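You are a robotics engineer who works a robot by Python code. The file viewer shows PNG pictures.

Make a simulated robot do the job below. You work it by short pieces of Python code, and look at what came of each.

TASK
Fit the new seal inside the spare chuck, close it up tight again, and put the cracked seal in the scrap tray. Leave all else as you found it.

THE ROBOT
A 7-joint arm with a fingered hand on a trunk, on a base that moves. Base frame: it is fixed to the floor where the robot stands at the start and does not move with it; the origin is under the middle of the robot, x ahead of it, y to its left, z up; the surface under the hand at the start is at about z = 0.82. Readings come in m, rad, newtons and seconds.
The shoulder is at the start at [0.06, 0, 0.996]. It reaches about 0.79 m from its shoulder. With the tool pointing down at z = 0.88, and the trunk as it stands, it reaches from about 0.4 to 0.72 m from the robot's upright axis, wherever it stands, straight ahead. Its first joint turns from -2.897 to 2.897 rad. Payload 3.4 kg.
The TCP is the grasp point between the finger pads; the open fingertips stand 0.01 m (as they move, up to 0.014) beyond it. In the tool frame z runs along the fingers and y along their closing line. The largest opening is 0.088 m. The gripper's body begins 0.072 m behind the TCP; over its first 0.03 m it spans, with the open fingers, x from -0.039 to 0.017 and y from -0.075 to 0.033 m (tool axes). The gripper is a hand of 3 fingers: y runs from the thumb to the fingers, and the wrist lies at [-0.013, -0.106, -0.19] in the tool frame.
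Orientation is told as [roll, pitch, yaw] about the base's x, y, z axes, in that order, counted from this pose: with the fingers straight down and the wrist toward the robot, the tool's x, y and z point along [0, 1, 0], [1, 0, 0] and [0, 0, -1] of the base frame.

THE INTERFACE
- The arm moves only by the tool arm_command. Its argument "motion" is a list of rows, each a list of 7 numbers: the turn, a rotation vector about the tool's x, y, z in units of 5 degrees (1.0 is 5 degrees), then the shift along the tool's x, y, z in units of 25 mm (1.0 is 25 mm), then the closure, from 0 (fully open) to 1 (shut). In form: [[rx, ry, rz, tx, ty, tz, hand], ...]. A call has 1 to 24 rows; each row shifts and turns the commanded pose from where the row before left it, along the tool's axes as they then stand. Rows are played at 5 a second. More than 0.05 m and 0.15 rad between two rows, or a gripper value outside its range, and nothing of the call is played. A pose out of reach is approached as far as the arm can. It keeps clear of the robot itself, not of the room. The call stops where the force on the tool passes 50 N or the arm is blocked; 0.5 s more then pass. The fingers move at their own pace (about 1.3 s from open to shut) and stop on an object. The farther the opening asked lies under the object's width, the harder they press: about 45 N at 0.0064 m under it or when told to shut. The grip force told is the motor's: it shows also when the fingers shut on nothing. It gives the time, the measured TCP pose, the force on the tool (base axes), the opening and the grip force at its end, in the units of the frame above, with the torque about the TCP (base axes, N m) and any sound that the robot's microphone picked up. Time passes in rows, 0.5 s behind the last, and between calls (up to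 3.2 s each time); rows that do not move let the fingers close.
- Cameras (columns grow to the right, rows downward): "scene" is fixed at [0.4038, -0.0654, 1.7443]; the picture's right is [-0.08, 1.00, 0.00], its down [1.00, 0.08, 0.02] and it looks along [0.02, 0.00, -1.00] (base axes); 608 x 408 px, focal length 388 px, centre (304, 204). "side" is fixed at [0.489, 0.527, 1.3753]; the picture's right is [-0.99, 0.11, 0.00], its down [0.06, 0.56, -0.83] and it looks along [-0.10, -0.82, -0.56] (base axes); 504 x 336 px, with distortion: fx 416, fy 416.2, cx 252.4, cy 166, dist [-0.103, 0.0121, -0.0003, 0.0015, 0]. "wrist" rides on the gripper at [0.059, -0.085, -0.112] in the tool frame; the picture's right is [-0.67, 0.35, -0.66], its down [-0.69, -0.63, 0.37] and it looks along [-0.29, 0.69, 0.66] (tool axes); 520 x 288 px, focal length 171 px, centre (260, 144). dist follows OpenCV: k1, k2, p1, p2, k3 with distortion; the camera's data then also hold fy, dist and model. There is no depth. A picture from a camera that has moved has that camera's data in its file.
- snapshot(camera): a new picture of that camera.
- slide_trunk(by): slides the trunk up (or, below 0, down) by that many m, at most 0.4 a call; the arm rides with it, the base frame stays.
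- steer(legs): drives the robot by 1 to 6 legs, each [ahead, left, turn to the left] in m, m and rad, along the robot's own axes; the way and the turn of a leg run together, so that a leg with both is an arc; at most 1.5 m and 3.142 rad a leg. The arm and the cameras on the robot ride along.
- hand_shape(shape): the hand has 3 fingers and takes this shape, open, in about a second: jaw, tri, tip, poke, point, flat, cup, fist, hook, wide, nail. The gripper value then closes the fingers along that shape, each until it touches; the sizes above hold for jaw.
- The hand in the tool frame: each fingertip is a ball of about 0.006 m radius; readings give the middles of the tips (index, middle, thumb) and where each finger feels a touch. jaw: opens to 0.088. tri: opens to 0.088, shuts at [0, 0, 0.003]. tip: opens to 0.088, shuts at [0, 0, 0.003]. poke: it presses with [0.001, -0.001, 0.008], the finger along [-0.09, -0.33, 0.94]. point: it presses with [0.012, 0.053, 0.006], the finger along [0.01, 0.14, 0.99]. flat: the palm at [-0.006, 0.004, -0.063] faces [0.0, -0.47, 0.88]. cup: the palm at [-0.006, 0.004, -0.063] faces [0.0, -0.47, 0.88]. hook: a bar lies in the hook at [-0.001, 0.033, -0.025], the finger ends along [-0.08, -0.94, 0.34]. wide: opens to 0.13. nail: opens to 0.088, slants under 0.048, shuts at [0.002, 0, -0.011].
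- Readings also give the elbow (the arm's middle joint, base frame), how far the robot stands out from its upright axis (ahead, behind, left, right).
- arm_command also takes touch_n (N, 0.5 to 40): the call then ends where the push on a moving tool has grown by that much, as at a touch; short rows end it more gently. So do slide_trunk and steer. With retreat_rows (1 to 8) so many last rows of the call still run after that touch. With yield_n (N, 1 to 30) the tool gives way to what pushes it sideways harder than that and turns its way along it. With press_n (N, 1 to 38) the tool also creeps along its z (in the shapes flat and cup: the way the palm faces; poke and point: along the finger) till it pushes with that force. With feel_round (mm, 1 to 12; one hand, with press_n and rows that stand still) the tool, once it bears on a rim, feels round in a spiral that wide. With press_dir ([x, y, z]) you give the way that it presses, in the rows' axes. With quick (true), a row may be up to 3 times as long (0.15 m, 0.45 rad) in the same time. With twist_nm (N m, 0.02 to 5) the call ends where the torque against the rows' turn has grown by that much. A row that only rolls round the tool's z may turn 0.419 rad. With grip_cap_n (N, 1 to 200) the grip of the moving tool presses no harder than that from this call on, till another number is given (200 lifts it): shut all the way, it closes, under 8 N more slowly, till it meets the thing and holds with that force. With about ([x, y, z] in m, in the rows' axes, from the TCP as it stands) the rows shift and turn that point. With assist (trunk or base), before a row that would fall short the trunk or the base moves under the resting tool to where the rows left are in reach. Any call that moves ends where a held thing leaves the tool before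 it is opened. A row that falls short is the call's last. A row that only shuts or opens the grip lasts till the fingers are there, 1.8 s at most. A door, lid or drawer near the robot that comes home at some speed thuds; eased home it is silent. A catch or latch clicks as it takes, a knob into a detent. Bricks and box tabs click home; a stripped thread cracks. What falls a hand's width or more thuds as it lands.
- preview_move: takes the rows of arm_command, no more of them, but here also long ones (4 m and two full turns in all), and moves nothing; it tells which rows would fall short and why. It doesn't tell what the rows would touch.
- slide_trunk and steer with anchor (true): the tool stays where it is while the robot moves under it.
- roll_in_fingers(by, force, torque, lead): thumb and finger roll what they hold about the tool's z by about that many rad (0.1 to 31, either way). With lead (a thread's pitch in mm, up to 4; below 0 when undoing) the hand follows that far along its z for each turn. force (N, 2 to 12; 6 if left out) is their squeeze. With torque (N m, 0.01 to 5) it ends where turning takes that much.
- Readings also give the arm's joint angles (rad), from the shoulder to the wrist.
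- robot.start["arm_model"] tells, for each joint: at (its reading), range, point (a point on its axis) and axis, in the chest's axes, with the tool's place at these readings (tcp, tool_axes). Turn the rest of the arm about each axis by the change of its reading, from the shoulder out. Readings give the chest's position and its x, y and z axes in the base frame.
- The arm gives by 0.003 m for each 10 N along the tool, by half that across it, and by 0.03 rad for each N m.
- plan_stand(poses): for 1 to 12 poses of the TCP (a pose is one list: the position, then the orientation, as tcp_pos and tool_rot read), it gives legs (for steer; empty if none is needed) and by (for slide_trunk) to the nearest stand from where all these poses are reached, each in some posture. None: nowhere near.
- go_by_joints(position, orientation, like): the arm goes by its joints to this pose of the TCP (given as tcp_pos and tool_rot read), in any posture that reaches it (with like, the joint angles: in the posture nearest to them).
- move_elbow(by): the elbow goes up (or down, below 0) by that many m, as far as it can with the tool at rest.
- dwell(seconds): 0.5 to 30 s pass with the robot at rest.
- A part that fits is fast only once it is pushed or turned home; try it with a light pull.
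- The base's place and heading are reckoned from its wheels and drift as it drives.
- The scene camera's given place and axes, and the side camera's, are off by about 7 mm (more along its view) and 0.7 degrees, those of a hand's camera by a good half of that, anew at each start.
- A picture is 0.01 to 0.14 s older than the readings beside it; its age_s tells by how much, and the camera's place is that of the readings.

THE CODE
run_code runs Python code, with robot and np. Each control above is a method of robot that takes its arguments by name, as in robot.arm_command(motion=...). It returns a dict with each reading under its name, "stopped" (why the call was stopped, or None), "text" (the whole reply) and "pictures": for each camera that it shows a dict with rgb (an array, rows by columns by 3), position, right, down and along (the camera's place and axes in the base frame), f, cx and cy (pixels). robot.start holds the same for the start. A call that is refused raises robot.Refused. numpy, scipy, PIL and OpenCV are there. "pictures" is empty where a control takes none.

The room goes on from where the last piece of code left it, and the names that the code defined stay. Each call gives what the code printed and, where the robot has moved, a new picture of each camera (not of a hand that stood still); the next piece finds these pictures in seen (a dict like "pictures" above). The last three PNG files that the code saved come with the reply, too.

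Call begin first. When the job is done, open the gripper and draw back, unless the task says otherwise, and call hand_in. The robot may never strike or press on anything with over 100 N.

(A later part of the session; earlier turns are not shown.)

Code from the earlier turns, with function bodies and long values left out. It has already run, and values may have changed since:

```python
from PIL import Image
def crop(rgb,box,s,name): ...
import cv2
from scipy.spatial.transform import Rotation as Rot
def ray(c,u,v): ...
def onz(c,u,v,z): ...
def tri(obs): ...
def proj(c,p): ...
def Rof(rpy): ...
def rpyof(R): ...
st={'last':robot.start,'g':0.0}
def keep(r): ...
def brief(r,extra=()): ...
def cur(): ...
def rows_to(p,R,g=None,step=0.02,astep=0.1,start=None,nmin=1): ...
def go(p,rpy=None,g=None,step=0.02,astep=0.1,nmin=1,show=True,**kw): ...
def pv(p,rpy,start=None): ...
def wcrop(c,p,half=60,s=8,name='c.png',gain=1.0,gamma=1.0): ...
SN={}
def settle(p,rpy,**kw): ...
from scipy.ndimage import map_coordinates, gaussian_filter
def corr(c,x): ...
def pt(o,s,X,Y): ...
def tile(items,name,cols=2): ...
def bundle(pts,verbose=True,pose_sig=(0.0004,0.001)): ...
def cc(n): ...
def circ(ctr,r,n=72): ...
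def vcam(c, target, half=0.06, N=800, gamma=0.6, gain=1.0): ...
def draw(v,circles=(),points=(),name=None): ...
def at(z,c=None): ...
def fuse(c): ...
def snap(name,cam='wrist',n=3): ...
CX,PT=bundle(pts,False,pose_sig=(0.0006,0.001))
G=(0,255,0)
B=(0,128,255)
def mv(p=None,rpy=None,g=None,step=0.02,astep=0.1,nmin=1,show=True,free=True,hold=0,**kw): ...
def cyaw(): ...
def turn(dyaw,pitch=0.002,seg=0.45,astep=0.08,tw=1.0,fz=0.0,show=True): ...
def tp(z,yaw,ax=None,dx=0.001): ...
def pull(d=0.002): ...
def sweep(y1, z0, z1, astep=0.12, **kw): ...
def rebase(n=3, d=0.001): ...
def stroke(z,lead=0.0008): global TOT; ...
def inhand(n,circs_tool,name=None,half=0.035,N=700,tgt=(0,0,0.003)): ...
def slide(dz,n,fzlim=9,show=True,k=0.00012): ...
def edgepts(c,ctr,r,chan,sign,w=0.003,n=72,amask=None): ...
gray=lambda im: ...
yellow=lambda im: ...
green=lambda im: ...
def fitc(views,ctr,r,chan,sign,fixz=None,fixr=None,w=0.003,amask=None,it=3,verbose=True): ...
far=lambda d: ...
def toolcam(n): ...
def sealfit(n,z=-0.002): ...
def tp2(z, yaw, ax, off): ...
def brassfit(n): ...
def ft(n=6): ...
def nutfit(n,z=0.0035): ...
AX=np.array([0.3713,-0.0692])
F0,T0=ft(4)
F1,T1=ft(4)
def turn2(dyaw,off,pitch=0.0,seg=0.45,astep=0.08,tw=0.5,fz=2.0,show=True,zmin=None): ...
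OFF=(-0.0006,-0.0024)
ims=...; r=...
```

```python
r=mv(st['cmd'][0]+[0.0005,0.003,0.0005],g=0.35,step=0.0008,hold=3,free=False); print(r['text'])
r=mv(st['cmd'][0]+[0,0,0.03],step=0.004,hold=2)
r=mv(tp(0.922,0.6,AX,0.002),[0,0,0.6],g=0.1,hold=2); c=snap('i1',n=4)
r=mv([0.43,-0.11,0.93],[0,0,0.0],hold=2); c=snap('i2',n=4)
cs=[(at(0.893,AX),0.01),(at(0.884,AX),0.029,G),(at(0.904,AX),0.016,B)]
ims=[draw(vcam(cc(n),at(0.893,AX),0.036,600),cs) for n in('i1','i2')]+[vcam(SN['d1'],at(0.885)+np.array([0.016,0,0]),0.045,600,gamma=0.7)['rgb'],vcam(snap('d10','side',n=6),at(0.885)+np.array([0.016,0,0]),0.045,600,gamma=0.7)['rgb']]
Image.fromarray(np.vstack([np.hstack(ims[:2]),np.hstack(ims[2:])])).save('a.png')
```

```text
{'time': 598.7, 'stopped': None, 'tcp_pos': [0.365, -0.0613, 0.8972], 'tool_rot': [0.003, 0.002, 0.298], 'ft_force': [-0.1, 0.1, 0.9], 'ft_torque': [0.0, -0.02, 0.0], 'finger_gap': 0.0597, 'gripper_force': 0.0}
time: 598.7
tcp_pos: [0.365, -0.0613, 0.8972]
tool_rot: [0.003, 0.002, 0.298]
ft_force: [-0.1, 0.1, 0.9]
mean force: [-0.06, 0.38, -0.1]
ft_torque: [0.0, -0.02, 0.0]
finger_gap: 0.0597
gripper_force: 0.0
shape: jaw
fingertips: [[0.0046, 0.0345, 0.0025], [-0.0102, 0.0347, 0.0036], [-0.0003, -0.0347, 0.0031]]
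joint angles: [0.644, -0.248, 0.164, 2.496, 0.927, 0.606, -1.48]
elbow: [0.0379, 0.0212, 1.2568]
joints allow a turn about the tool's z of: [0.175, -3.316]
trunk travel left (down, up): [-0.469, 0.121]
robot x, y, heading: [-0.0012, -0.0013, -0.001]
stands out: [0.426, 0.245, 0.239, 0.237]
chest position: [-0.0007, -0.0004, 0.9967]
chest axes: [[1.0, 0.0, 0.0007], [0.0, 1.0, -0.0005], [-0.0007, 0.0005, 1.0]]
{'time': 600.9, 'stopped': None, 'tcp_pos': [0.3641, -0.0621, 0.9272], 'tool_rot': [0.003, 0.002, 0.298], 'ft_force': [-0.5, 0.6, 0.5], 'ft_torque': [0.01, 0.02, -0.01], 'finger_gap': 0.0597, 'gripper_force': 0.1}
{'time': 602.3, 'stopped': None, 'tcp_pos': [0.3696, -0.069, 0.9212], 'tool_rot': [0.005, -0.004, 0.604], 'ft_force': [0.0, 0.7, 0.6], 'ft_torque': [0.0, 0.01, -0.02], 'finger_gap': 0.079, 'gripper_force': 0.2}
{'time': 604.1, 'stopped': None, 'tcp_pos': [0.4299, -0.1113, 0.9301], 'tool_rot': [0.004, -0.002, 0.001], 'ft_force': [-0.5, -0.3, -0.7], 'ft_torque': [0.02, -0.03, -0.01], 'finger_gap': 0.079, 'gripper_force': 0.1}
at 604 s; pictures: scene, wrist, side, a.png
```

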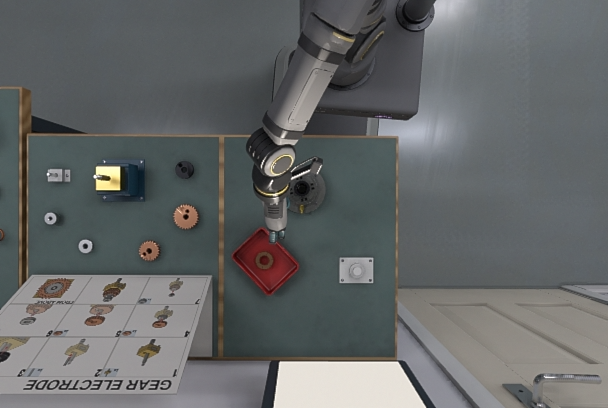

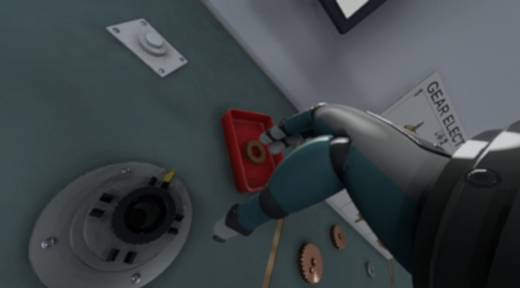

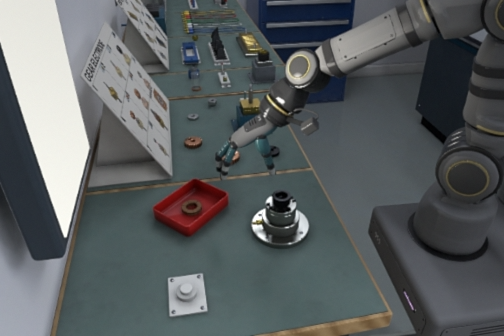

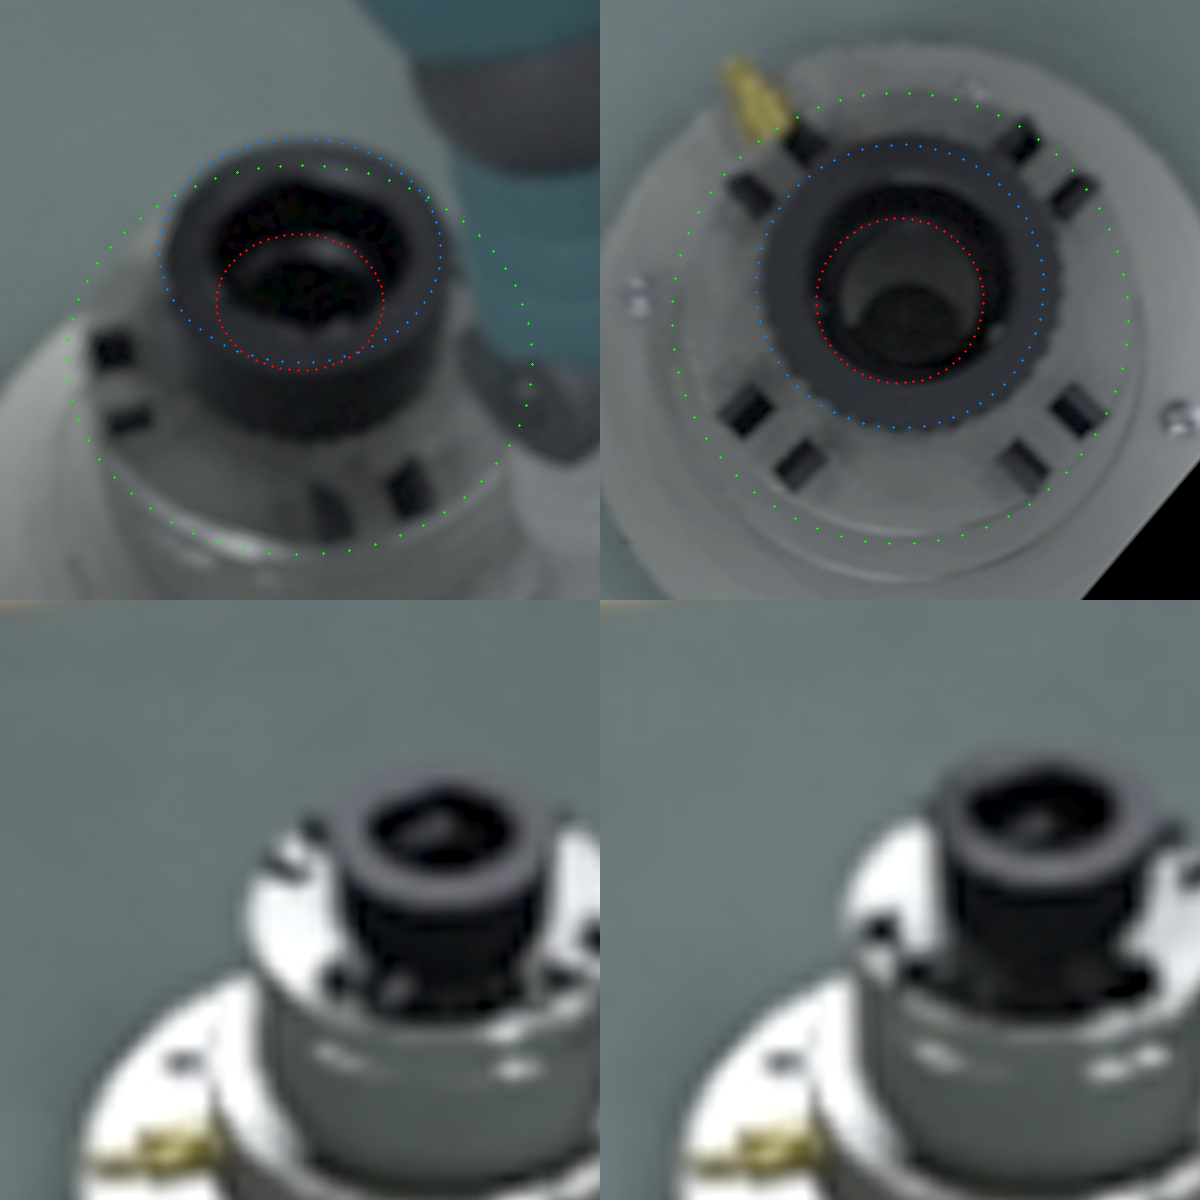

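```python
AX=np.array([0.3712,-0.0696])
r=mv(tp(0.925,0.6,AX,0.0015),[0,0,0.6],g=0.48,show=False)
r=mv(tp(0.92,1.7,AX,0.0015),[0,0,1.7],astep=0.14,show=False)
r=mv(tp(0.915,2.8,AX,0.0015),[0,0,2.8],astep=0.14,show=False)
rebase(4)
r=mv(tp(0.9012,2.8,AX,0.0015),[0,0,2.8],step=0.003,touch_n=3,hold=1)
r=mv(g=1.0,grip_cap_n=25,hold=6,free=False); print(r.get('mean force'),r['fingertips'])
r=slide(0.0,1)
c=snap('j1'); a,b=nutfit('j1',0.003)
def turn3(dyaw,off,seg=0.45,flim=7,**kw):
    n=int(np.ceil(abs(dyaw)/seg-1e-9)); tot=0
    g0=st['last']['finger_gap']
    for k in range(n):
        r,d=turn2(dyaw/n,off,seg=seg,**kw); tot+=d
        f=np.array(r.get('mean force') or r['ft_force'])
        if r['stopped']: return r,tot,'stopped'
        if np.linalg.norm(f[:2])>flim or r['finger_gap']<g0-0.004: return r,tot,'slip'
    return r,tot,None
OFF=(0.0,-0.0015)
r,d,why=turn3(-0.6,OFF,seg=0.2,astep=0.05,pitch=0.0015,fz=2.0,tw=0.25); print(d,why); DOWN=-d
```

```text
rebase [ 0.0003 -0.0005 -0.0002] [ 0.     0.    -0.001]
{'time': 613.4, 'stopped': None, 'tcp_pos': [0.3701, -0.071, 0.9013], 'tool_rot': [0.0, 0.0, 2.799], 'ft_force': [0.0, -0.5, -0.1], 'ft_torque': [0.02, 0.02, 0.05], 'finger_gap': 0.0462, 'gripper_force': 0.1}
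{'time': 615.8, 'stopped': None, 'tcp_pos': [0.3701, -0.0715, 0.901], 'tool_rot': [0.0, 0.0, 2.799], 'ft_force': [0.3, -2.2, 0.0], 'ft_torque': [0.01, 0.03, 0.04], 'finger_gap': 0.0247, 'gripper_force': 17.3, 'touch': [[0.004, 0.0171, 0.0028], [-0.0082, 0.0161, 0.0029], [0.0005, -0.0169, 0.003]]}
[0.11, -0.73, 0.0] [[0.0053, 0.0199, 0.0037], [-0.0098, 0.0192, 0.004], [0.0018, -0.0208, 0.0028]]
[ 0.3706 -0.0711  0.9012] [0.3701, -0.0715, 0.9009] [0.09, -1.74, 0.43] [-0.02, 0.02, 0.01] 0.0248 None
 [-0.0018  0.002   0.003   0.0163] n 31 med 0.31 mm
 [ 0.0011  0.0057 -0.0125  0.016 ] n 22 med 0.58 mm
yaw 2.60 z 0.9009 [0.37, -0.0721, 0.9001] F [0.09, -1.13, 0.83] T [0.07, 0.01, 0.03] gap 0.0248  
yaw 2.40 z 0.9006 [0.3696, -0.0717, 0.9] F [0.37, -1.52, 0.67] T [0.0, 0.01, 0.03] gap 0.0248  
yaw 2.20 z 0.9003 [0.37, -0.0709, 0.9008] F [0.71, -1.23, 0.73] T [-0.01, 0.02, 0.01] gap 0.0245  
-0.601 None
at 621 s; pictures: scene, wrist, side
```

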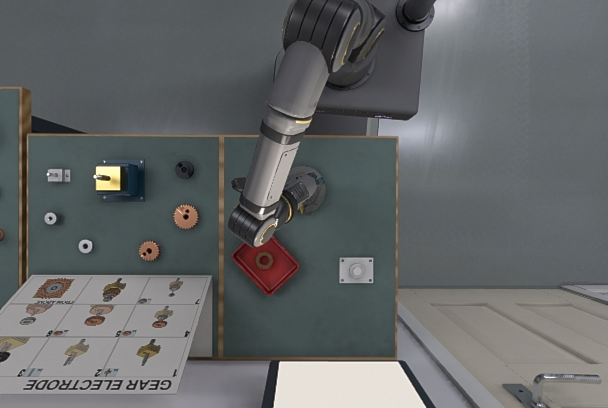

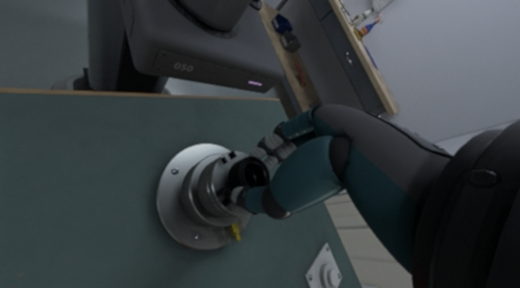

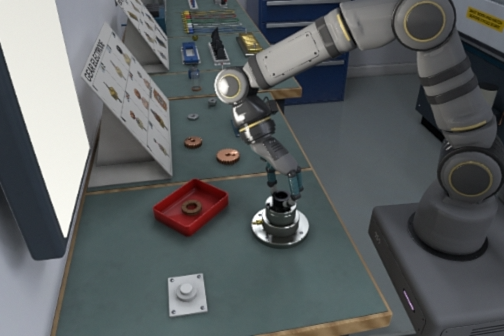

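```python
r,d,why=turn3(-1.85,OFF,seg=0.47,astep=0.08,pitch=0.0015,fz=1.0,tw=0.3); print(d,why); DOWN-=d
if why is None:
    fz,p=pull(0.0018)
    r=mv(p,step=0.001,hold=2,free=False)
c=snap('j2')
draw(vcam(cc('j2'),at(0.895,AX),0.036,700),cs,name='a.png'); print(DOWN)
```

```text
yaw 1.74 z 0.9001 [0.3696, -0.0704, 0.9006] F [0.7, 1.16, 0.86] T [-0.01, 0.0, 0.09] gap 0.0243  
yaw 1.28 z 0.9000 [0.3685, -0.0691, 0.901] F [0.45, 1.43, 0.46] T [0.0, -0.03, -0.05] gap 0.0242  
yaw 0.81 z 0.8997 [0.37, -0.0683, 0.9004] F [1.28, 2.68, 0.46] T [0.0, 0.01, 0.05] gap 0.0241  
yaw 0.35 z 0.8995 [0.371, -0.069, 0.8995] F [0.76, 2.14, 0.03] T [0.0, -0.02, -0.07] gap 0.0228  
-1.851 None
pull [0.76, 2.14, 0.03] -> [-0.31, 0.21, -0.8] [0.3715, -0.0681, 0.9017] 0.0233
{'time': 632.0, 'stopped': None, 'tcp_pos': [0.3712, -0.0679, 0.9014], 'tool_rot': [0.002, -0.001, 0.352], 'ft_force': [-0.2, 2.3, 0.5], 'ft_torque': [0.01, -0.02, 0.05], 'finger_gap': 0.0229, 'gripper_force': 25.1, 'touch': [[0.0038, 0.0156, 0.0033], [-0.0092, 0.0159, 0.0029], [-0.0005, -0.0169, 0.0031]]}
2.452
at 632 s; pictures: scene, wrist, side, a.png
```

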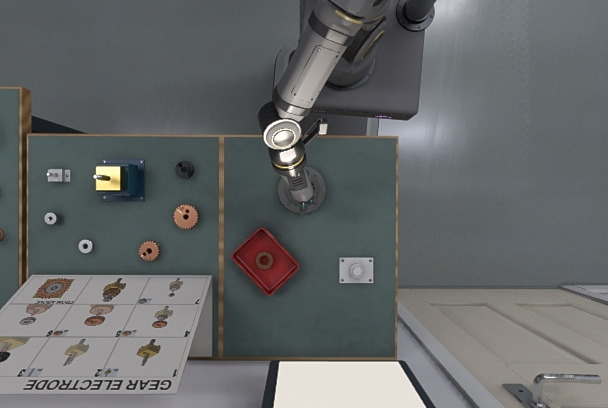

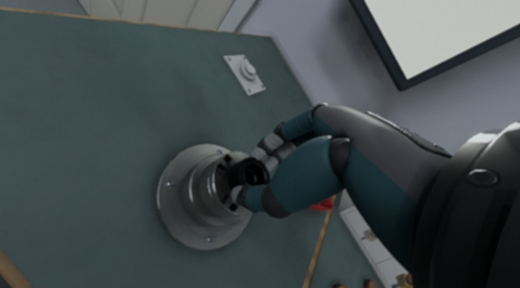

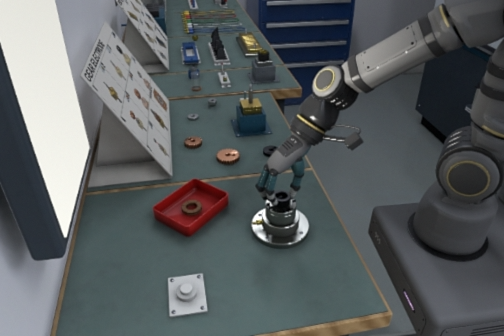

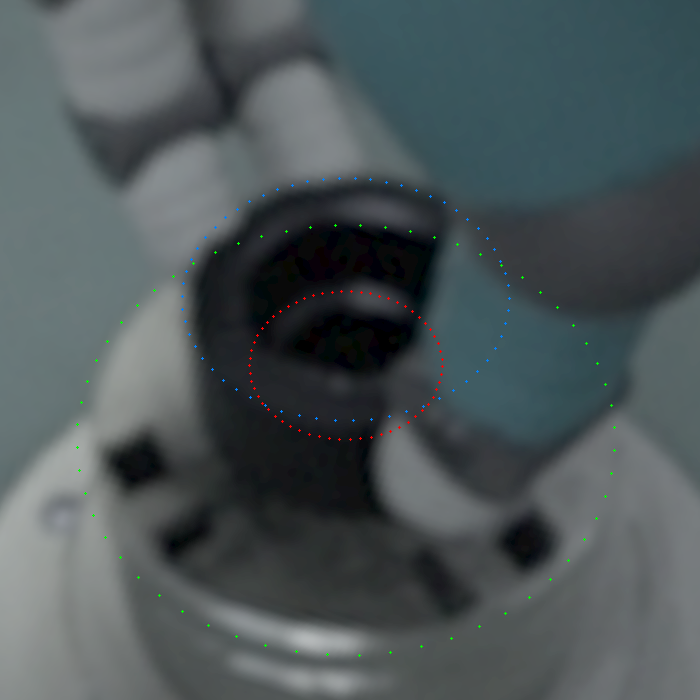

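```python
ims=[]
def look(n):
    snap(n); return draw(vcam(cc(n),at(0.895,AX),0.033,500),cs)
for i in range(5):
    r=slide(-0.0007,1,fzlim=20,k=0.00015)
    if r['mean force'][2]>3.0: break
ims.append(look('j3'))
for i in range(6):
    r=slide(0.0008,1,fzlim=20,k=0.00015)
    if r['mean force'][2]<-3.0: break
ims.append(look('j4'))
ims.append(draw(vcam(cc('n13'),at(0.895,AX),0.033,500),cs))
Image.fromarray(np.hstack(ims)).save('a.png'); print(r['touch'])
```

```text
[ 0.3711 -0.068   0.8988] [0.3712, -0.0679, 0.9013] [0.58, 2.64, 0.28] [-0.01, 0.03, 0.04] 0.0229 None
[ 0.3712 -0.0676  0.8981] [0.3709, -0.0663, 0.9013] [1.32, 0.56, 0.0] [0.02, 0.0, 0.02] 0.0241 None
[ 0.3714 -0.0675  0.8974] [0.3712, -0.0663, 0.9012] [-0.15, 1.41, 0.38] [0.03, 0.01, 0.0] 0.0241 None
[ 0.3713 -0.0673  0.8967] [0.371, -0.0666, 0.9009] [1.0, -0.5, 2.63] [0.01, -0.02, -0.06] 0.0237 None
[ 0.3715 -0.0673  0.896 ] [0.3707, -0.0679, 0.9002] [0.11, -0.89, 3.19] [0.04, 0.0, -0.02] 0.0232 None
[ 0.3715 -0.0675  0.8968] [0.3707, -0.068, 0.9001] [-0.19, -1.37, 2.98] [0.03, -0.01, 0.03] 0.0232 None
[ 0.3715 -0.0677  0.8976] [0.3706, -0.068, 0.9003] [1.66, -1.88, 1.11] [-0.04, -0.01, 0.0] 0.0231 None
[ 0.3717 -0.068   0.8984] [0.371, -0.0682, 0.9004] [0.4, 0.83, 0.31] [0.01, 0.01, 0.0] 0.0247 None
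[ 0.3718 -0.0678  0.8992] [0.3707, -0.0678, 0.9004] [1.65, 3.99, 0.99] [0.0, 0.01, 0.02] 0.0233 None
[ 0.372  -0.0672  0.9   ] [0.3708, -0.0676, 0.9007] [-0.42, 2.41, -0.26] [0.02, 0.01, 0.05] 0.023 None
[ 0.372  -0.0669  0.9008] [0.3718, -0.0666, 0.9012] [0.54, 1.97, 0.29] [0.0, -0.01, -0.03] 0.0235 None
[[0.0045, 0.0157, 0.0024], [-0.0071, 0.0151, 0.0033], [0.0, -0.0183, 0.0026]]
at 643 s; pictures: scene, wrist, side, a.png
```

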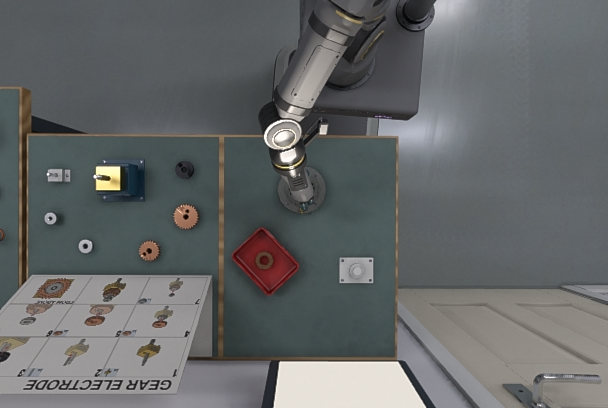

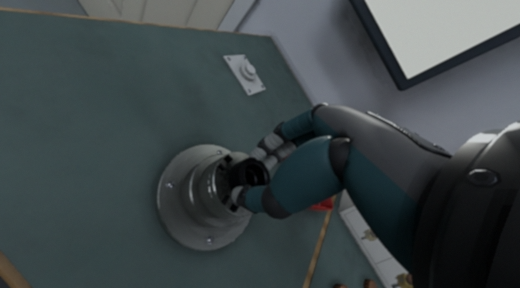

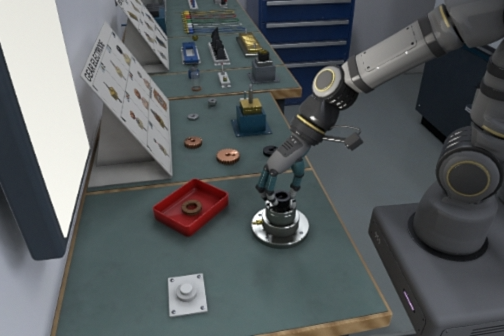

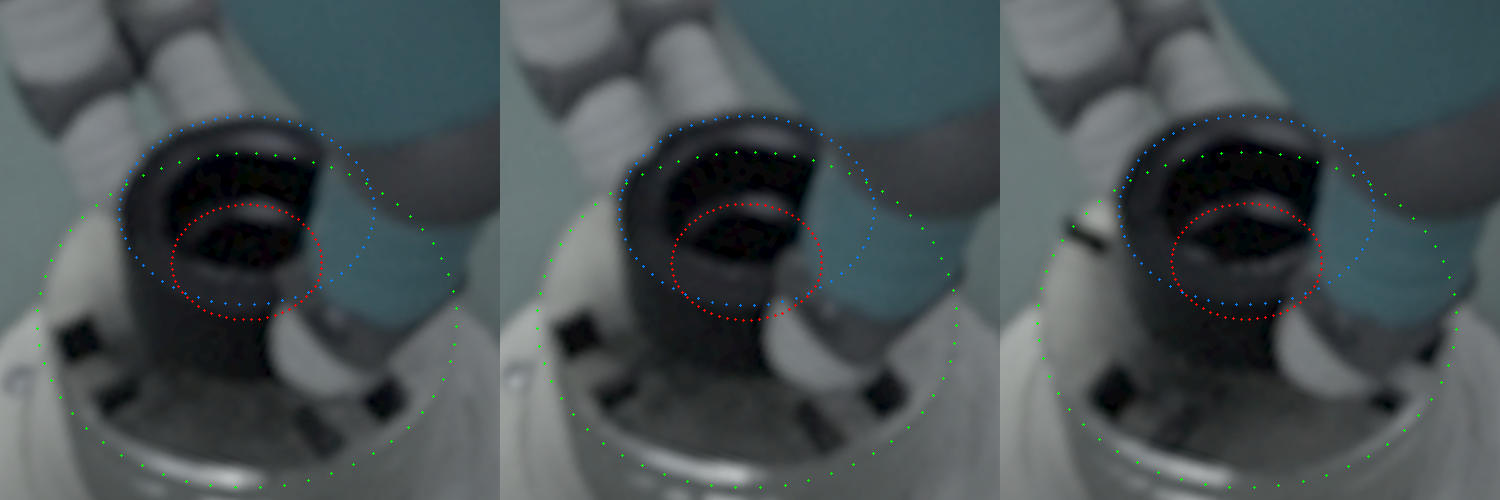

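```python
for i in range(4):
    r=slide(0.0008,1,fzlim=20,k=0.0001)
    if r['mean force'][2]<-3.0: break
ims=[look('j5')]
print(r['touch'])
r=mv(st['cmd'][0]+[0,0,-0.002],step=0.001,hold=2,free=False)
ims.append(look('j6'))
Image.fromarray(np.hstack(ims)).save('a.png')
```

```text
[ 0.372  -0.0667  0.9016] [0.372, -0.0666, 0.9013] [-1.46, 1.83, -0.87] [0.02, 0.04, -0.02] 0.0235 None
[ 0.3719 -0.0665  0.9024] [0.372, -0.0663, 0.9015] [-1.66, -0.01, -3.6] [0.0, 0.05, -0.07] 0.0235 None
[[0.0043, 0.0143, 0.0026], [-0.0087, 0.0157, 0.003], [0.0006, -0.0176, 0.0033]]
{'time': 646.3, 'stopped': None, 'tcp_pos': [0.3719, -0.0664, 0.9012], 'tool_rot': [0.0, 0.001, 0.349], 'ft_force': [0.8, 1.7, -0.1], 'ft_torque': [-0.04, 0.01, -0.07], 'finger_gap': 0.0235, 'gripper_force': 25.4, 'touch': [[0.0046, 0.0141, 0.0029], [-0.0078, 0.016, 0.0028], [-0.0003, -0.0179, 0.0022]]}
at 646 s; pictures: scene, wrist, side, a.png
```

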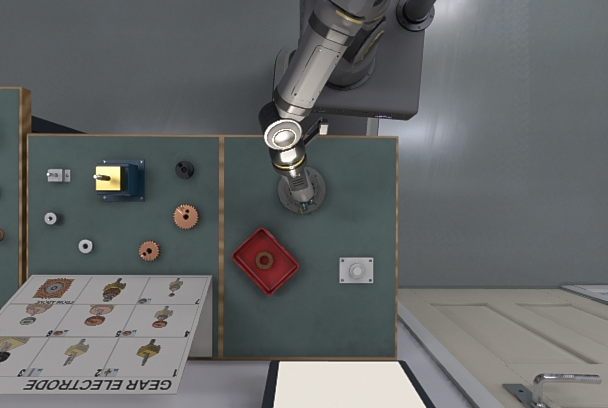

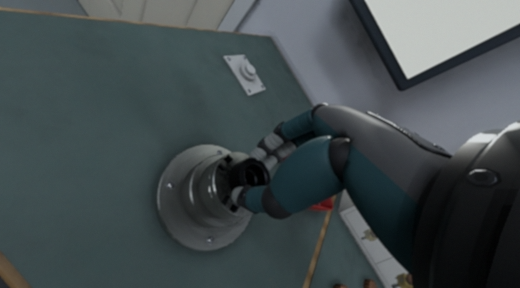

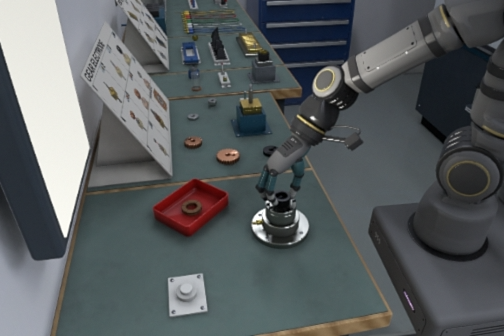

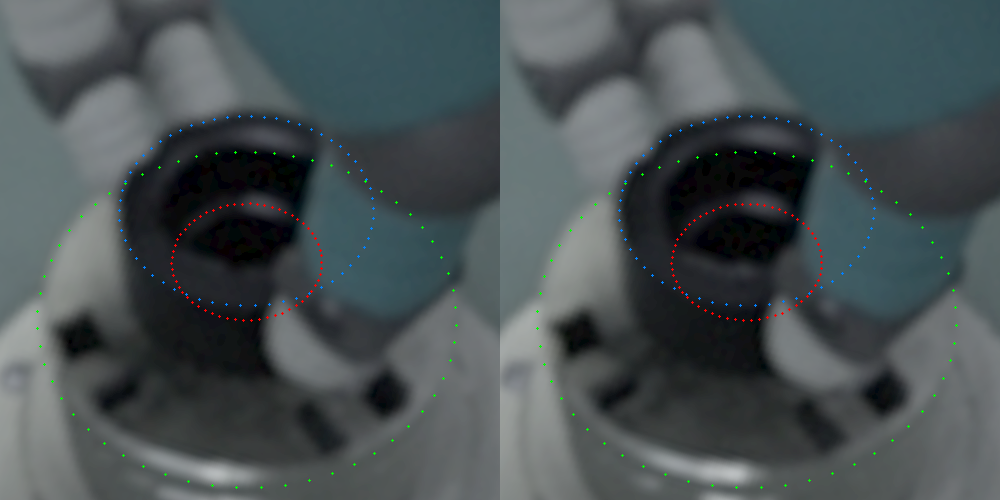

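```python
def topview(c,z,ctr,half=0.04,N=600,gamma=0.6):
    a=(np.arange(N)+.5-N/2)/(N/2)*half
    X,Y=np.meshgrid(-a,-a,indexing='ij')  # up = +x, left = +y
    q=proj(c,np.stack([ctr[0]+X,ctr[1]+Y,0*X+z],-1).reshape(-1,3)).reshape(N,N,2).astype(np.float32)-0.5
    im=cv2.remap(c['rgb'],q[...,0],q[...,1],cv2.INTER_CUBIC)
    return (np.clip((im/255.)**gamma,0,1)*255).astype(np.uint8)
def lugang(n):
    c=cc(n); a=np.radians(np.arange(360)); pr=[]
    for rr in(0.023,0.0245,0.026):
        q=proj(c,np.array([AX[0],AX[1],0.8858])+rr*np.stack([np.cos(a),np.sin(a),0*a],1))
        pr.append(map_coordinates(c['rgb'].astype(float).mean(2),[q[:,1]-.5,q[:,0]-.5],order=1))
    pr=np.mean(pr,0); d=np.clip(np.median(pr)-pr,0,None)
    return np.degrees(np.angle((d*np.exp(4j*a)).sum()))/4
for n in('w1','h1','i2'): print(n,lugang(n))
Image.fromarray(np.hstack([topview(cc(n),0.8858,AX,N=500) for n in('w1','h1','i2')])).save('a.png')
```

```text
w1 -40.69940416120254
h1 -33.794115093743244
i2 17.548366834357406
at 646 s; pictures: a.png
```

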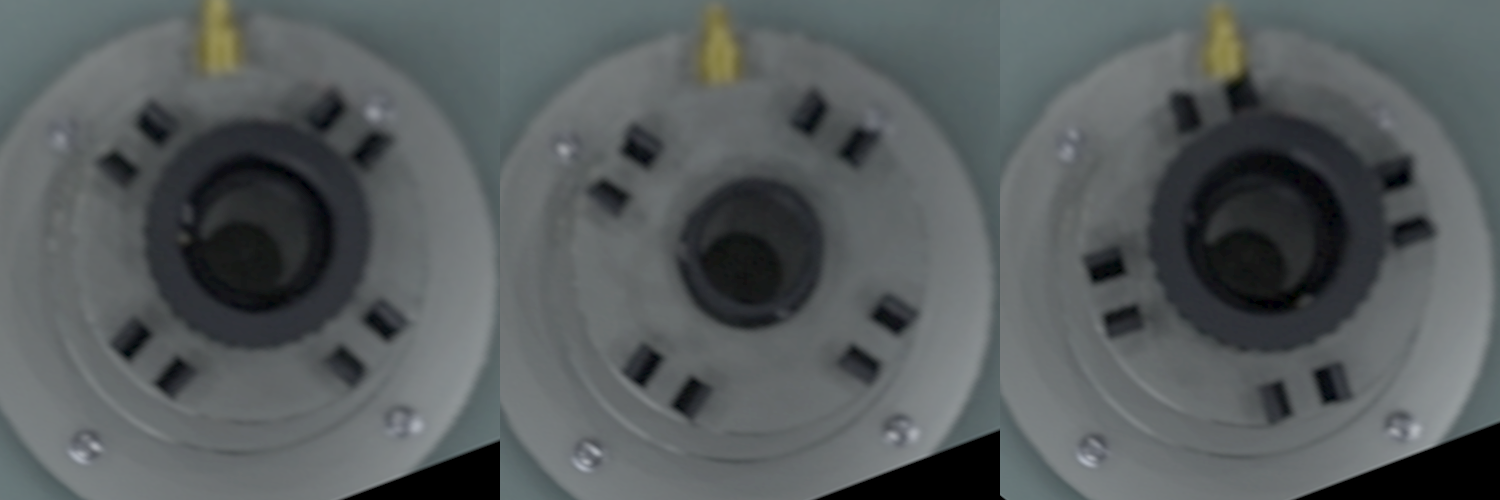

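```python
r=mv(g=0.1,hold=2,free=False,show=False)
r=mv(tp2(0.905,0.5,AX,(0.001,-0.0015)),[0,0,0.5],step=0.003,show=False)
rebase(4)
r=mv(tp2(0.877,0.5,AX,(0.001,-0.0015)),[0,0,0.5],step=0.003,touch_n=3,hold=1)
if not r['stopped']:
    r=mv(g=1.0,grip_cap_n=14,hold=6,free=False); print(r.get('mean force'))
    r,d,why=turn3(0.555,(0.001,-0.0015),seg=0.19,astep=0.05,fz=0.0,tw=0.4); print(d,why)
    r=mv(g=0.1,hold=3,free=False)
    r=mv(st['cmd'][0]+[0,0,0.05],step=0.006,hold=1)
    r=mv([0.43,-0.11,0.935],[0,0,0.0],hold=2); c=snap('i3',n=4); print(lugang('i3'))
    Image.fromarray(np.hstack([topview(cc(n),0.8858,AX,N=500) for n in('w1','i3')])).save('a.png')
```

```text
rebase [-0.0007 -0.0005  0.0019] [-0.0004  0.0025 -0.0002]
{'time': 654.4, 'stopped': None, 'tcp_pos': [0.3695, -0.0689, 0.8772], 'tool_rot': [-0.003, -0.005, 0.5], 'ft_force': [0.5, 0.3, -0.6], 'ft_torque': [-0.01, -0.01, 0.02], 'finger_gap': 0.0797, 'gripper_force': 0.1}
{'time': 657.0, 'stopped': None, 'tcp_pos': [0.3696, -0.0687, 0.877], 'tool_rot': [-0.003, -0.005, 0.501], 'ft_force': [0.1, 0.0, -0.7], 'ft_torque': [0.0, 0.01, -0.01], 'finger_gap': 0.0506, 'gripper_force': 13.5, 'touch': [[0.0047, 0.0284, 0.0042], [-0.0094, 0.0292, 0.0033], [0.0001, -0.028, 0.0034]]}
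[0.01, 0.05, 0.2]
yaw 0.68 z 0.8771 [0.3693, -0.0693, 0.8769] F [0.83, 1.87, 0.57] T [0.04, 0.0, -0.02] gap 0.05  
yaw 0.87 z 0.8772 [0.3693, -0.0694, 0.8768] F [-0.61, 0.96, 0.79] T [-0.01, -0.02, -0.03] gap 0.05  
yaw 1.05 z 0.8774 [0.3687, -0.0691, 0.8769] F [-0.08, 0.66, 0.16] T [0.04, 0.01, 0.0] gap 0.0503  
0.5539999999999999 None
{'time': 663.1, 'stopped': None, 'tcp_pos': [0.3687, -0.0694, 0.8767], 'tool_rot': [0.001, 0.0, 1.055], 'ft_force': [1.2, 0.1, -0.2], 'ft_torque': [0.0, 0.0, 0.02], 'finger_gap': 0.0809, 'gripper_force': 0.1}
{'time': 665.3, 'stopped': None, 'tcp_pos': [0.369, -0.0692, 0.9264], 'tool_rot': [0.001, 0.0, 1.055], 'ft_force': [-0.5, -0.2, -0.7], 'ft_torque': [-0.01, 0.05, 0.01], 'finger_gap': 0.0809, 'gripper_force': 0.0}
{'time': 668.8, 'stopped': None, 'tcp_pos': [0.4289, -0.1092, 0.9351], 'tool_rot': [0.0, 0.001, 0.0], 'ft_force': [0.4, 0.3, -0.1], 'ft_torque': [-0.02, -0.01, -0.02], 'finger_gap': 0.081, 'gripper_force': 0.0}
-40.1131134497683
at 669 s; pictures: scene, wrist, side, a.png
```

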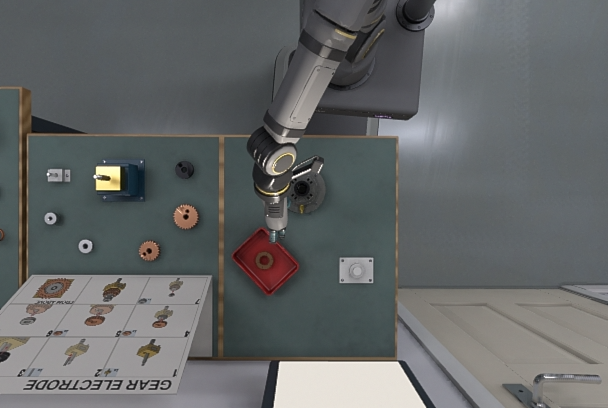

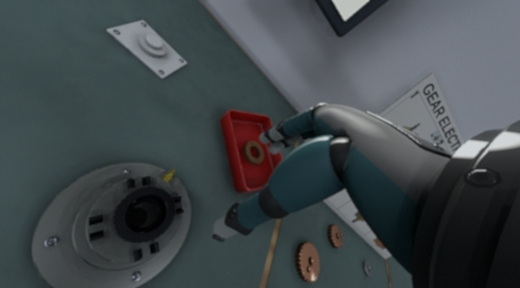

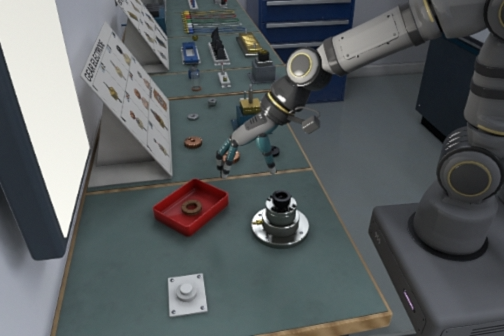

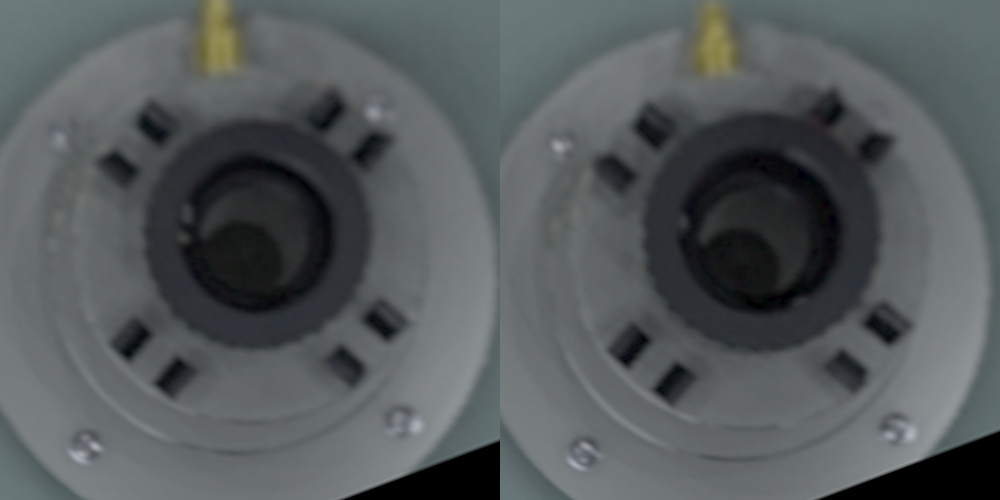

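```python
def down_stroke(z,y0=2.8,y1=0.35,cap=25,tw=0.3,seg=0.62,first=False):
    global DOWN
    if not first:
        r=mv(g=0.5,hold=1,free=False,show=False)
        r=mv(st['cmd'][0]+[0,0,0.004],step=0.002,free=False,show=False)
    st['yaw']=cyaw()
    r=sweep(y0,max(st['cmd'][0][2],z+0.004),z+0.004,astep=0.14)
    rebase(3)
    r=mv(tp(z,y0,AX,0.0015),[0,0,y0],step=0.002,hold=1,free=False,show=False)
    r=mv(g=1.0,grip_cap_n=cap,hold=6,free=False)
    r,d,why=turn3(y1-y0,(0.0,-0.0015),seg=seg,astep=0.09,pitch=0.0012,fz=0.3,tw=tw); DOWN-=d
    print('DOWN',DOWN,why); return why
r=mv(tp(0.93,0.6,AX,0.0015),[0,0,0.6],g=0.5,show=False)
r=mv(tp(0.915,0.6,AX,0.0015),[0,0,0.6],show=False)
why=down_stroke(0.8998,first=True)
if why is None: why=down_stroke(0.8995)
draw(vcam(corr(snap('j7'),CX),at(0.895,AX),0.036,700),cs,name='a.png');
```

```text
yaw 2.80 [0.3702, -0.0686, 0.9019] F [-0.13, -0.42, 0.08] T [0.01, 0.0, 0.03] gap 0.0441 None []
rebase [-0.0008  0.0009 -0.001 ] [ 0.0038 -0.0013  0.001 ]
{'time': 680.2, 'stopped': None, 'tcp_pos': [0.3706, -0.0728, 0.8991], 'tool_rot': [0.007, 0.0, 2.802], 'ft_force': [-1.1, -1.7, -0.1], 'ft_torque': [0.03, 0.03, 0.02], 'finger_gap': 0.0249, 'gripper_force': 17.3, 'touch': [[0.0041, 0.0171, 0.0034], [-0.0093, 0.0167, 0.0045], [0.0001, -0.0163, 0.0023]]}
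yaw 2.19 z 0.8996 [0.3697, -0.0704, 0.9002] F [-3.42, 0.47, 0.44] T [-0.03, -0.01, 0.08] gap 0.0238  
yaw 1.58 z 0.8996 [0.3696, -0.0701, 0.8999] F [-2.83, 1.75, -0.08] T [0.0, 0.0, 0.08] gap 0.024  
yaw 0.96 z 0.8994 [0.3707, -0.0682, 0.901] F [-2.18, 2.51, 0.1] T [0.02, 0.01, 0.07] gap 0.0237  
yaw 0.35 z 0.8992 [0.3697, -0.0664, 0.9] F [-0.54, 3.75, 0.21] T [0.0, -0.01, 0.06] gap 0.024  
DOWN 4.904 None
yaw 2.80 [0.3713, -0.0706, 0.9038] F [0.33, -0.12, -0.11] T [-0.01, -0.02, -0.01] gap 0.0444 None []
rebase [ 0.0003 -0.0006  0.0005] [ 0.0003  0.0009 -0.002 ]
{'time': 700.8, 'stopped': None, 'tcp_pos': [0.3717, -0.0707, 0.8998], 'tool_rot': [0.0, -0.002, 2.798], 'ft_force': [-0.6, -0.7, 0.4], 'ft_torque': [-0.01, 0.02, 0.02], 'finger_gap': 0.0237, 'gripper_force': 24.8, 'touch': [[0.0052, 0.0164, 0.004], [-0.009, 0.016, 0.0033], [0.0002, -0.017, 0.0021]]}
yaw 2.20 z 0.8993 [0.3702, -0.0713, 0.8998] F [0.33, -3.49, 0.16] T [0.01, 0.01, 0.05] gap 0.0234  
yaw 1.58 z 0.8992 [0.3693, -0.0697, 0.9] F [-2.53, -0.63, -0.32] T [0.02, 0.0, 0.05] gap 0.0233  
yaw 0.97 z 0.8989 [0.3696, -0.0679, 0.8989] F [1.33, -0.42, -0.12] T [0.02, 0.0, 0.07] gap 0.0237  
yaw 0.35 z 0.8987 [0.37, -0.0663, 0.8985] F [1.46, 0.47, -0.09] T [0.02, -0.03, 0.07] gap 0.0237  
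DOWN 7.3469999999999995 None
at 709 s; pictures: scene, wrist, side, a.png
```

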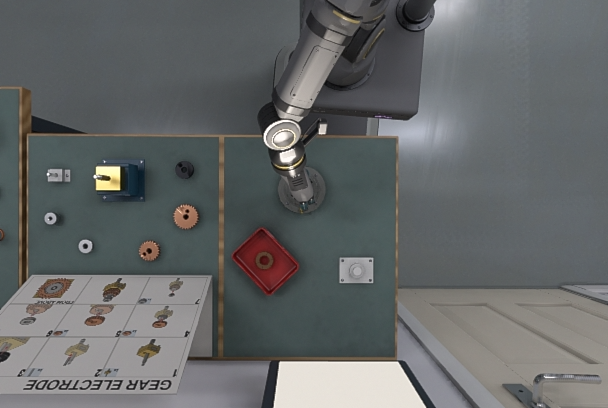

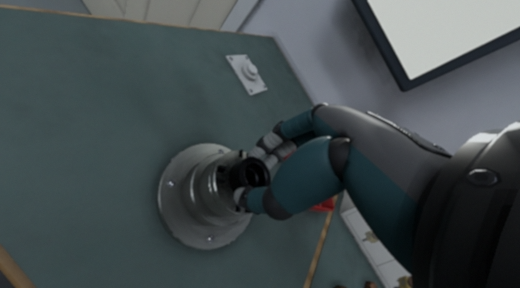

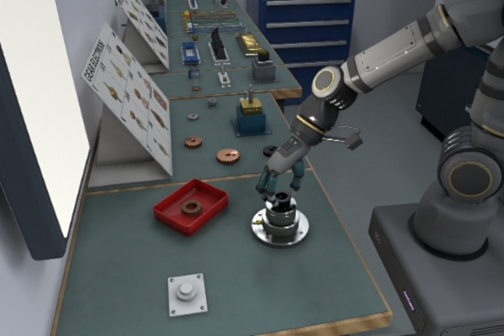

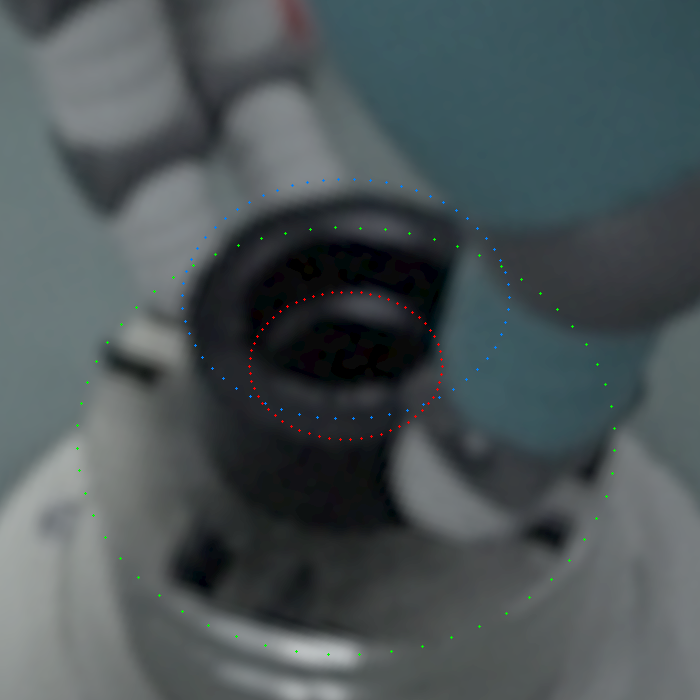

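```python
for k in range(3):
    why=down_stroke(0.8990-0.0002*k)
    if why: break
draw(vcam(corr(snap('j8'),CX),at(0.895,AX),0.036,700),[(at(0.893,AX),0.01),(at(0.884,AX),0.029,G),(at(0.899,AX),0.016,B)],name='a.png');
```

```text
yaw 2.81 [0.3707, -0.0693, 0.9043] F [-0.11, -0.29, -0.09] T [0.0, 0.0, 0.0] gap 0.0444 None []
rebase [-0.0002  0.0019  0.0014] [-0.0051 -0.0024  0.005 ]
{'time': 720.3, 'stopped': None, 'tcp_pos': [0.3709, -0.0741, 0.8991], 'tool_rot': [-0.001, -0.001, 2.799], 'ft_force': [-2.4, -5.3, 0.2], 'ft_torque': [-0.02, 0.07, 0.01], 'finger_gap': 0.0213, 'gripper_force': 25.2, 'touch': [[0.006, 0.0137, 0.0033], [-0.0095, 0.0165, 0.0037], [-0.0011, -0.0159, 0.0022]]}
yaw 2.19 z 0.8988 [0.3676, -0.0735, 0.8983] F [-6.94, -2.21, 0.14] T [-0.03, 0.05, 0.03] gap 0.0215  
DOWN 7.956999999999999 slip
at 722 s; pictures: scene, wrist, side, a.png
```

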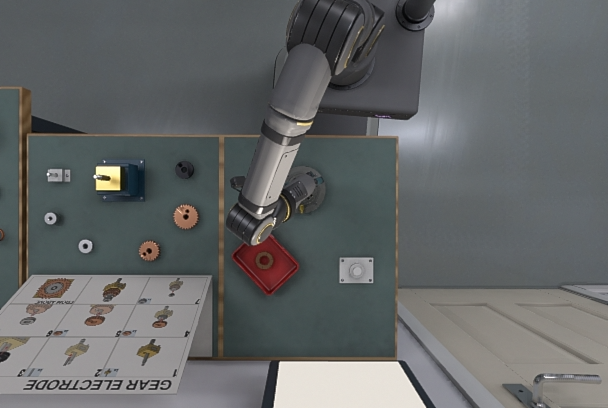

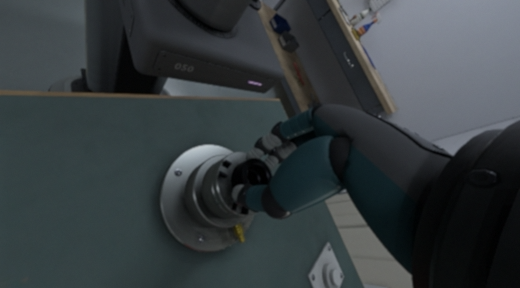

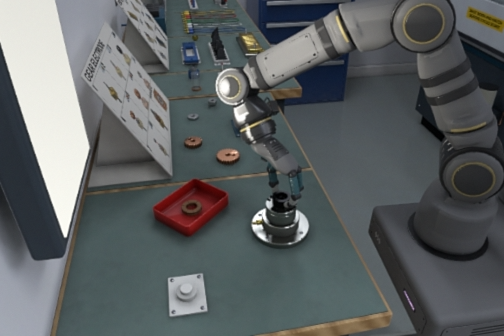

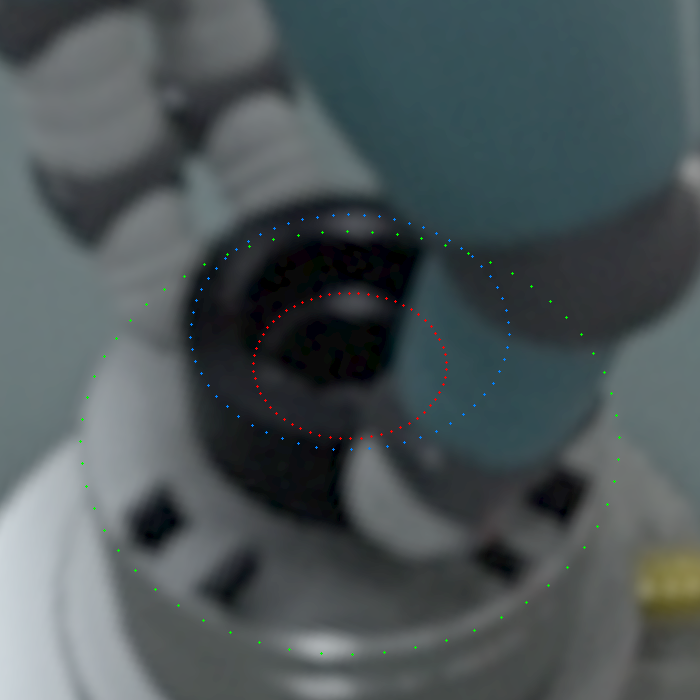

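```python
def rebase2(n=3,d=0.001):
    es=[];ers=[]
    p,R=st['cmd']
    for i in range(n):
        q=p+[0,0,0.002*((n-1-i)%2)]
        r=mv(q,hold=2,free=False,show=False); c=snap('tmp',n=1); pm,Rm=c['tcp']; es.append(pm-q); ers.append(Rot.from_matrix(Rm@R.T).as_rotvec())
    e=np.mean(es,0); er=np.mean(ers,0); print('rebase',e,np.std(es,0))
    st['cmd']=(st['cmd'][0]+e,Rot.from_rotvec(er).as_matrix()@R); st['n']=4
def grip_nut(z,y0,cap):
    p=tp(z,y0,AX,0.001)
    for k in range(3):
        r=mv(p,[0,0,y0],step=0.002,hold=1,free=False,show=False)
        r=mv(g=1.0,grip_cap_n=cap,hold=7,free=False,show=False)
        F,T=ft(2); fx=F@st['cmd'][1][:,0]; print('grip',r['tcp_pos'],'F',F,'fx %.1f'%fx,'gap',r['finger_gap'],r['gripper_force'],r.get('touch'))
        if abs(fx)<2.8: return True
        r=mv(g=0.55,hold=2,free=False,show=False)
        p=p-np.clip(fx*0.00035,-0.002,0.002)*st['cmd'][1][:,0]
    return False
def turn4(dyaw,seg=0.62,astep=0.09,pitch=0.0012,tw=0.3,flim=9,off=(0.0,-0.001)):
    n=int(np.ceil(abs(dyaw)/seg-1e-9)); done=0.0; g0=st['last']['finger_gap']; why=None
    for k in range(n):
        d=dyaw/n; p0,Ra=st['cmd']; o=np.array([off[1],off[0],0]); y0=st['last']['tool_rot'][2]
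        dp=np.array([0,0,pitch*d/2/np.pi]); m=int(np.ceil(abs(d)/astep)); rows=[]; s=(p0,Ra)
        for i in range(1,m+1):
            R=Rot.from_rotvec([0,0,d*i/m]).as_matrix()@Ra
            t=(p0+Ra@o-R@o+dp*i/m,R); rows+=rows_to(t[0],t[1],start=s,astep=0.149); s=t
        rows+=[[0,0,0,0,0,0,float(st['g'])]]*2
        r=keep(robot.arm_command(motion=rows,twist_nm=tw))
        st['cmd']=cur() if r['stopped'] else s
        done+=r['tool_rot'][2]-y0
        f=np.array(r.get('mean force') or r['ft_force'])
        snd=[l for l in r['text'].split('\n') if 'sound' in l or 'heard' in l]
        print('yaw %.2f'%r['tool_rot'][2],r['tcp_pos'],'F',f,'T',r['ft_torque'],'gap',r['finger_gap'],r['stopped'] or '',snd or '')
        if r['stopped']: why='stopped'; break
        if np.linalg.norm(f[:2])>flim or r['finger_gap']<g0-0.004: why='slip'; break
        if abs(r['ft_torque'][2])>tw: why='torque'; break
    st['yaw']=cyaw()
    return r,done,why
def down_stroke(z,y0=2.8,y1=0.35,cap=25,tw=0.3,seg=0.82,astep=0.09):
    global DOWN
    r=mv(g=0.5,hold=1,free=False,show=False)
    r=mv(st['cmd'][0]+[0,0,0.004],step=0.002,free=False,show=False)
    st['yaw']=cyaw()
    if abs(st['yaw']-y0)>0.01: r=sweep(y0,z+0.004,z+0.004,astep=0.14)
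    rebase2(3)
    if not grip_nut(z,y0,cap): return 'grip'
    r,d,why=turn4(y1-y0,seg=seg,tw=tw,astep=astep); DOWN-=d
    print('DOWN',DOWN,why); return why
for k in range(2):
    why=down_stroke(0.8990-0.0002*k)
    if why: break
draw(vcam(corr(snap('j8'),CX),at(0.895,AX),0.036,700),[(at(0.893,AX),0.01),(at(0.884,AX),0.029,G),(at(0.899,AX),0.016,B)],name='a.png');
```

```text
yaw 2.80 [0.371, -0.0705, 0.9027] F [0.15, -0.11, 0.03] T [-0.02, -0.02, -0.03] gap 0.0443 None []
rebase [-0.0005 -0.      0.0007] [0.0002 0.0003 0.0003]
grip [0.372, -0.0721, 0.8984] F [-0.255 -0.97   0.805] fx 1.0 gap 0.0246 24.9 [[0.0041, 0.0167, 0.0027], [-0.0075, 0.017, 0.003], [-0.0004, -0.0164, 0.002]]
yaw 1.98 [0.3708, -0.0709, 0.8981] F [-2.48 -0.57  0.05] T [0.03, -0.01, 0.05] gap 0.0244  
yaw 1.17 [0.3692, -0.0692, 0.8988] F [-2.41  0.42  0.15] T [-0.01, 0.0, 0.01] gap 0.0236  
yaw 0.35 [0.3696, -0.068, 0.899] F [-1.27  2.76  0.53] T [0.03, -0.02, 0.05] gap 0.0235  
DOWN 10.402999999999999 None
yaw 2.80 [0.3726, -0.0697, 0.9026] F [0.1, 0.12, 0.42] T [0.0, -0.01, 0.02] gap 0.044 None []
rebase [ 0.0003  0.0008 -0.0002] [0.0004 0.0004 0.0004]
grip [0.3708, -0.0705, 0.8996] F [-1.86  -0.685 -0.11 ] fx 1.3 gap 0.0243 17.6 [[0.0038, 0.0158, 0.0024], [-0.0079, 0.0146, 0.0033], [-0.0007, -0.0181, 0.0022]]
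yaw 1.98 [0.3696, -0.0707, 0.8987] F [-3.22 -0.62  0.62] T [0.05, 0.05, 0.03] gap 0.0233  
yaw 1.17 [0.368, -0.0695, 0.8995] F [-2.62  2.47  0.11] T [0.03, -0.02, 0.09] gap 0.0233  
yaw 0.35 [0.3713, -0.0678, 0.8988] F [-1.14  2.41 -0.06] T [0.04, 0.0, 0.03] gap 0.0233  
DOWN 12.848999999999998 None
at 762 s; pictures: scene, wrist, side, a.png
```

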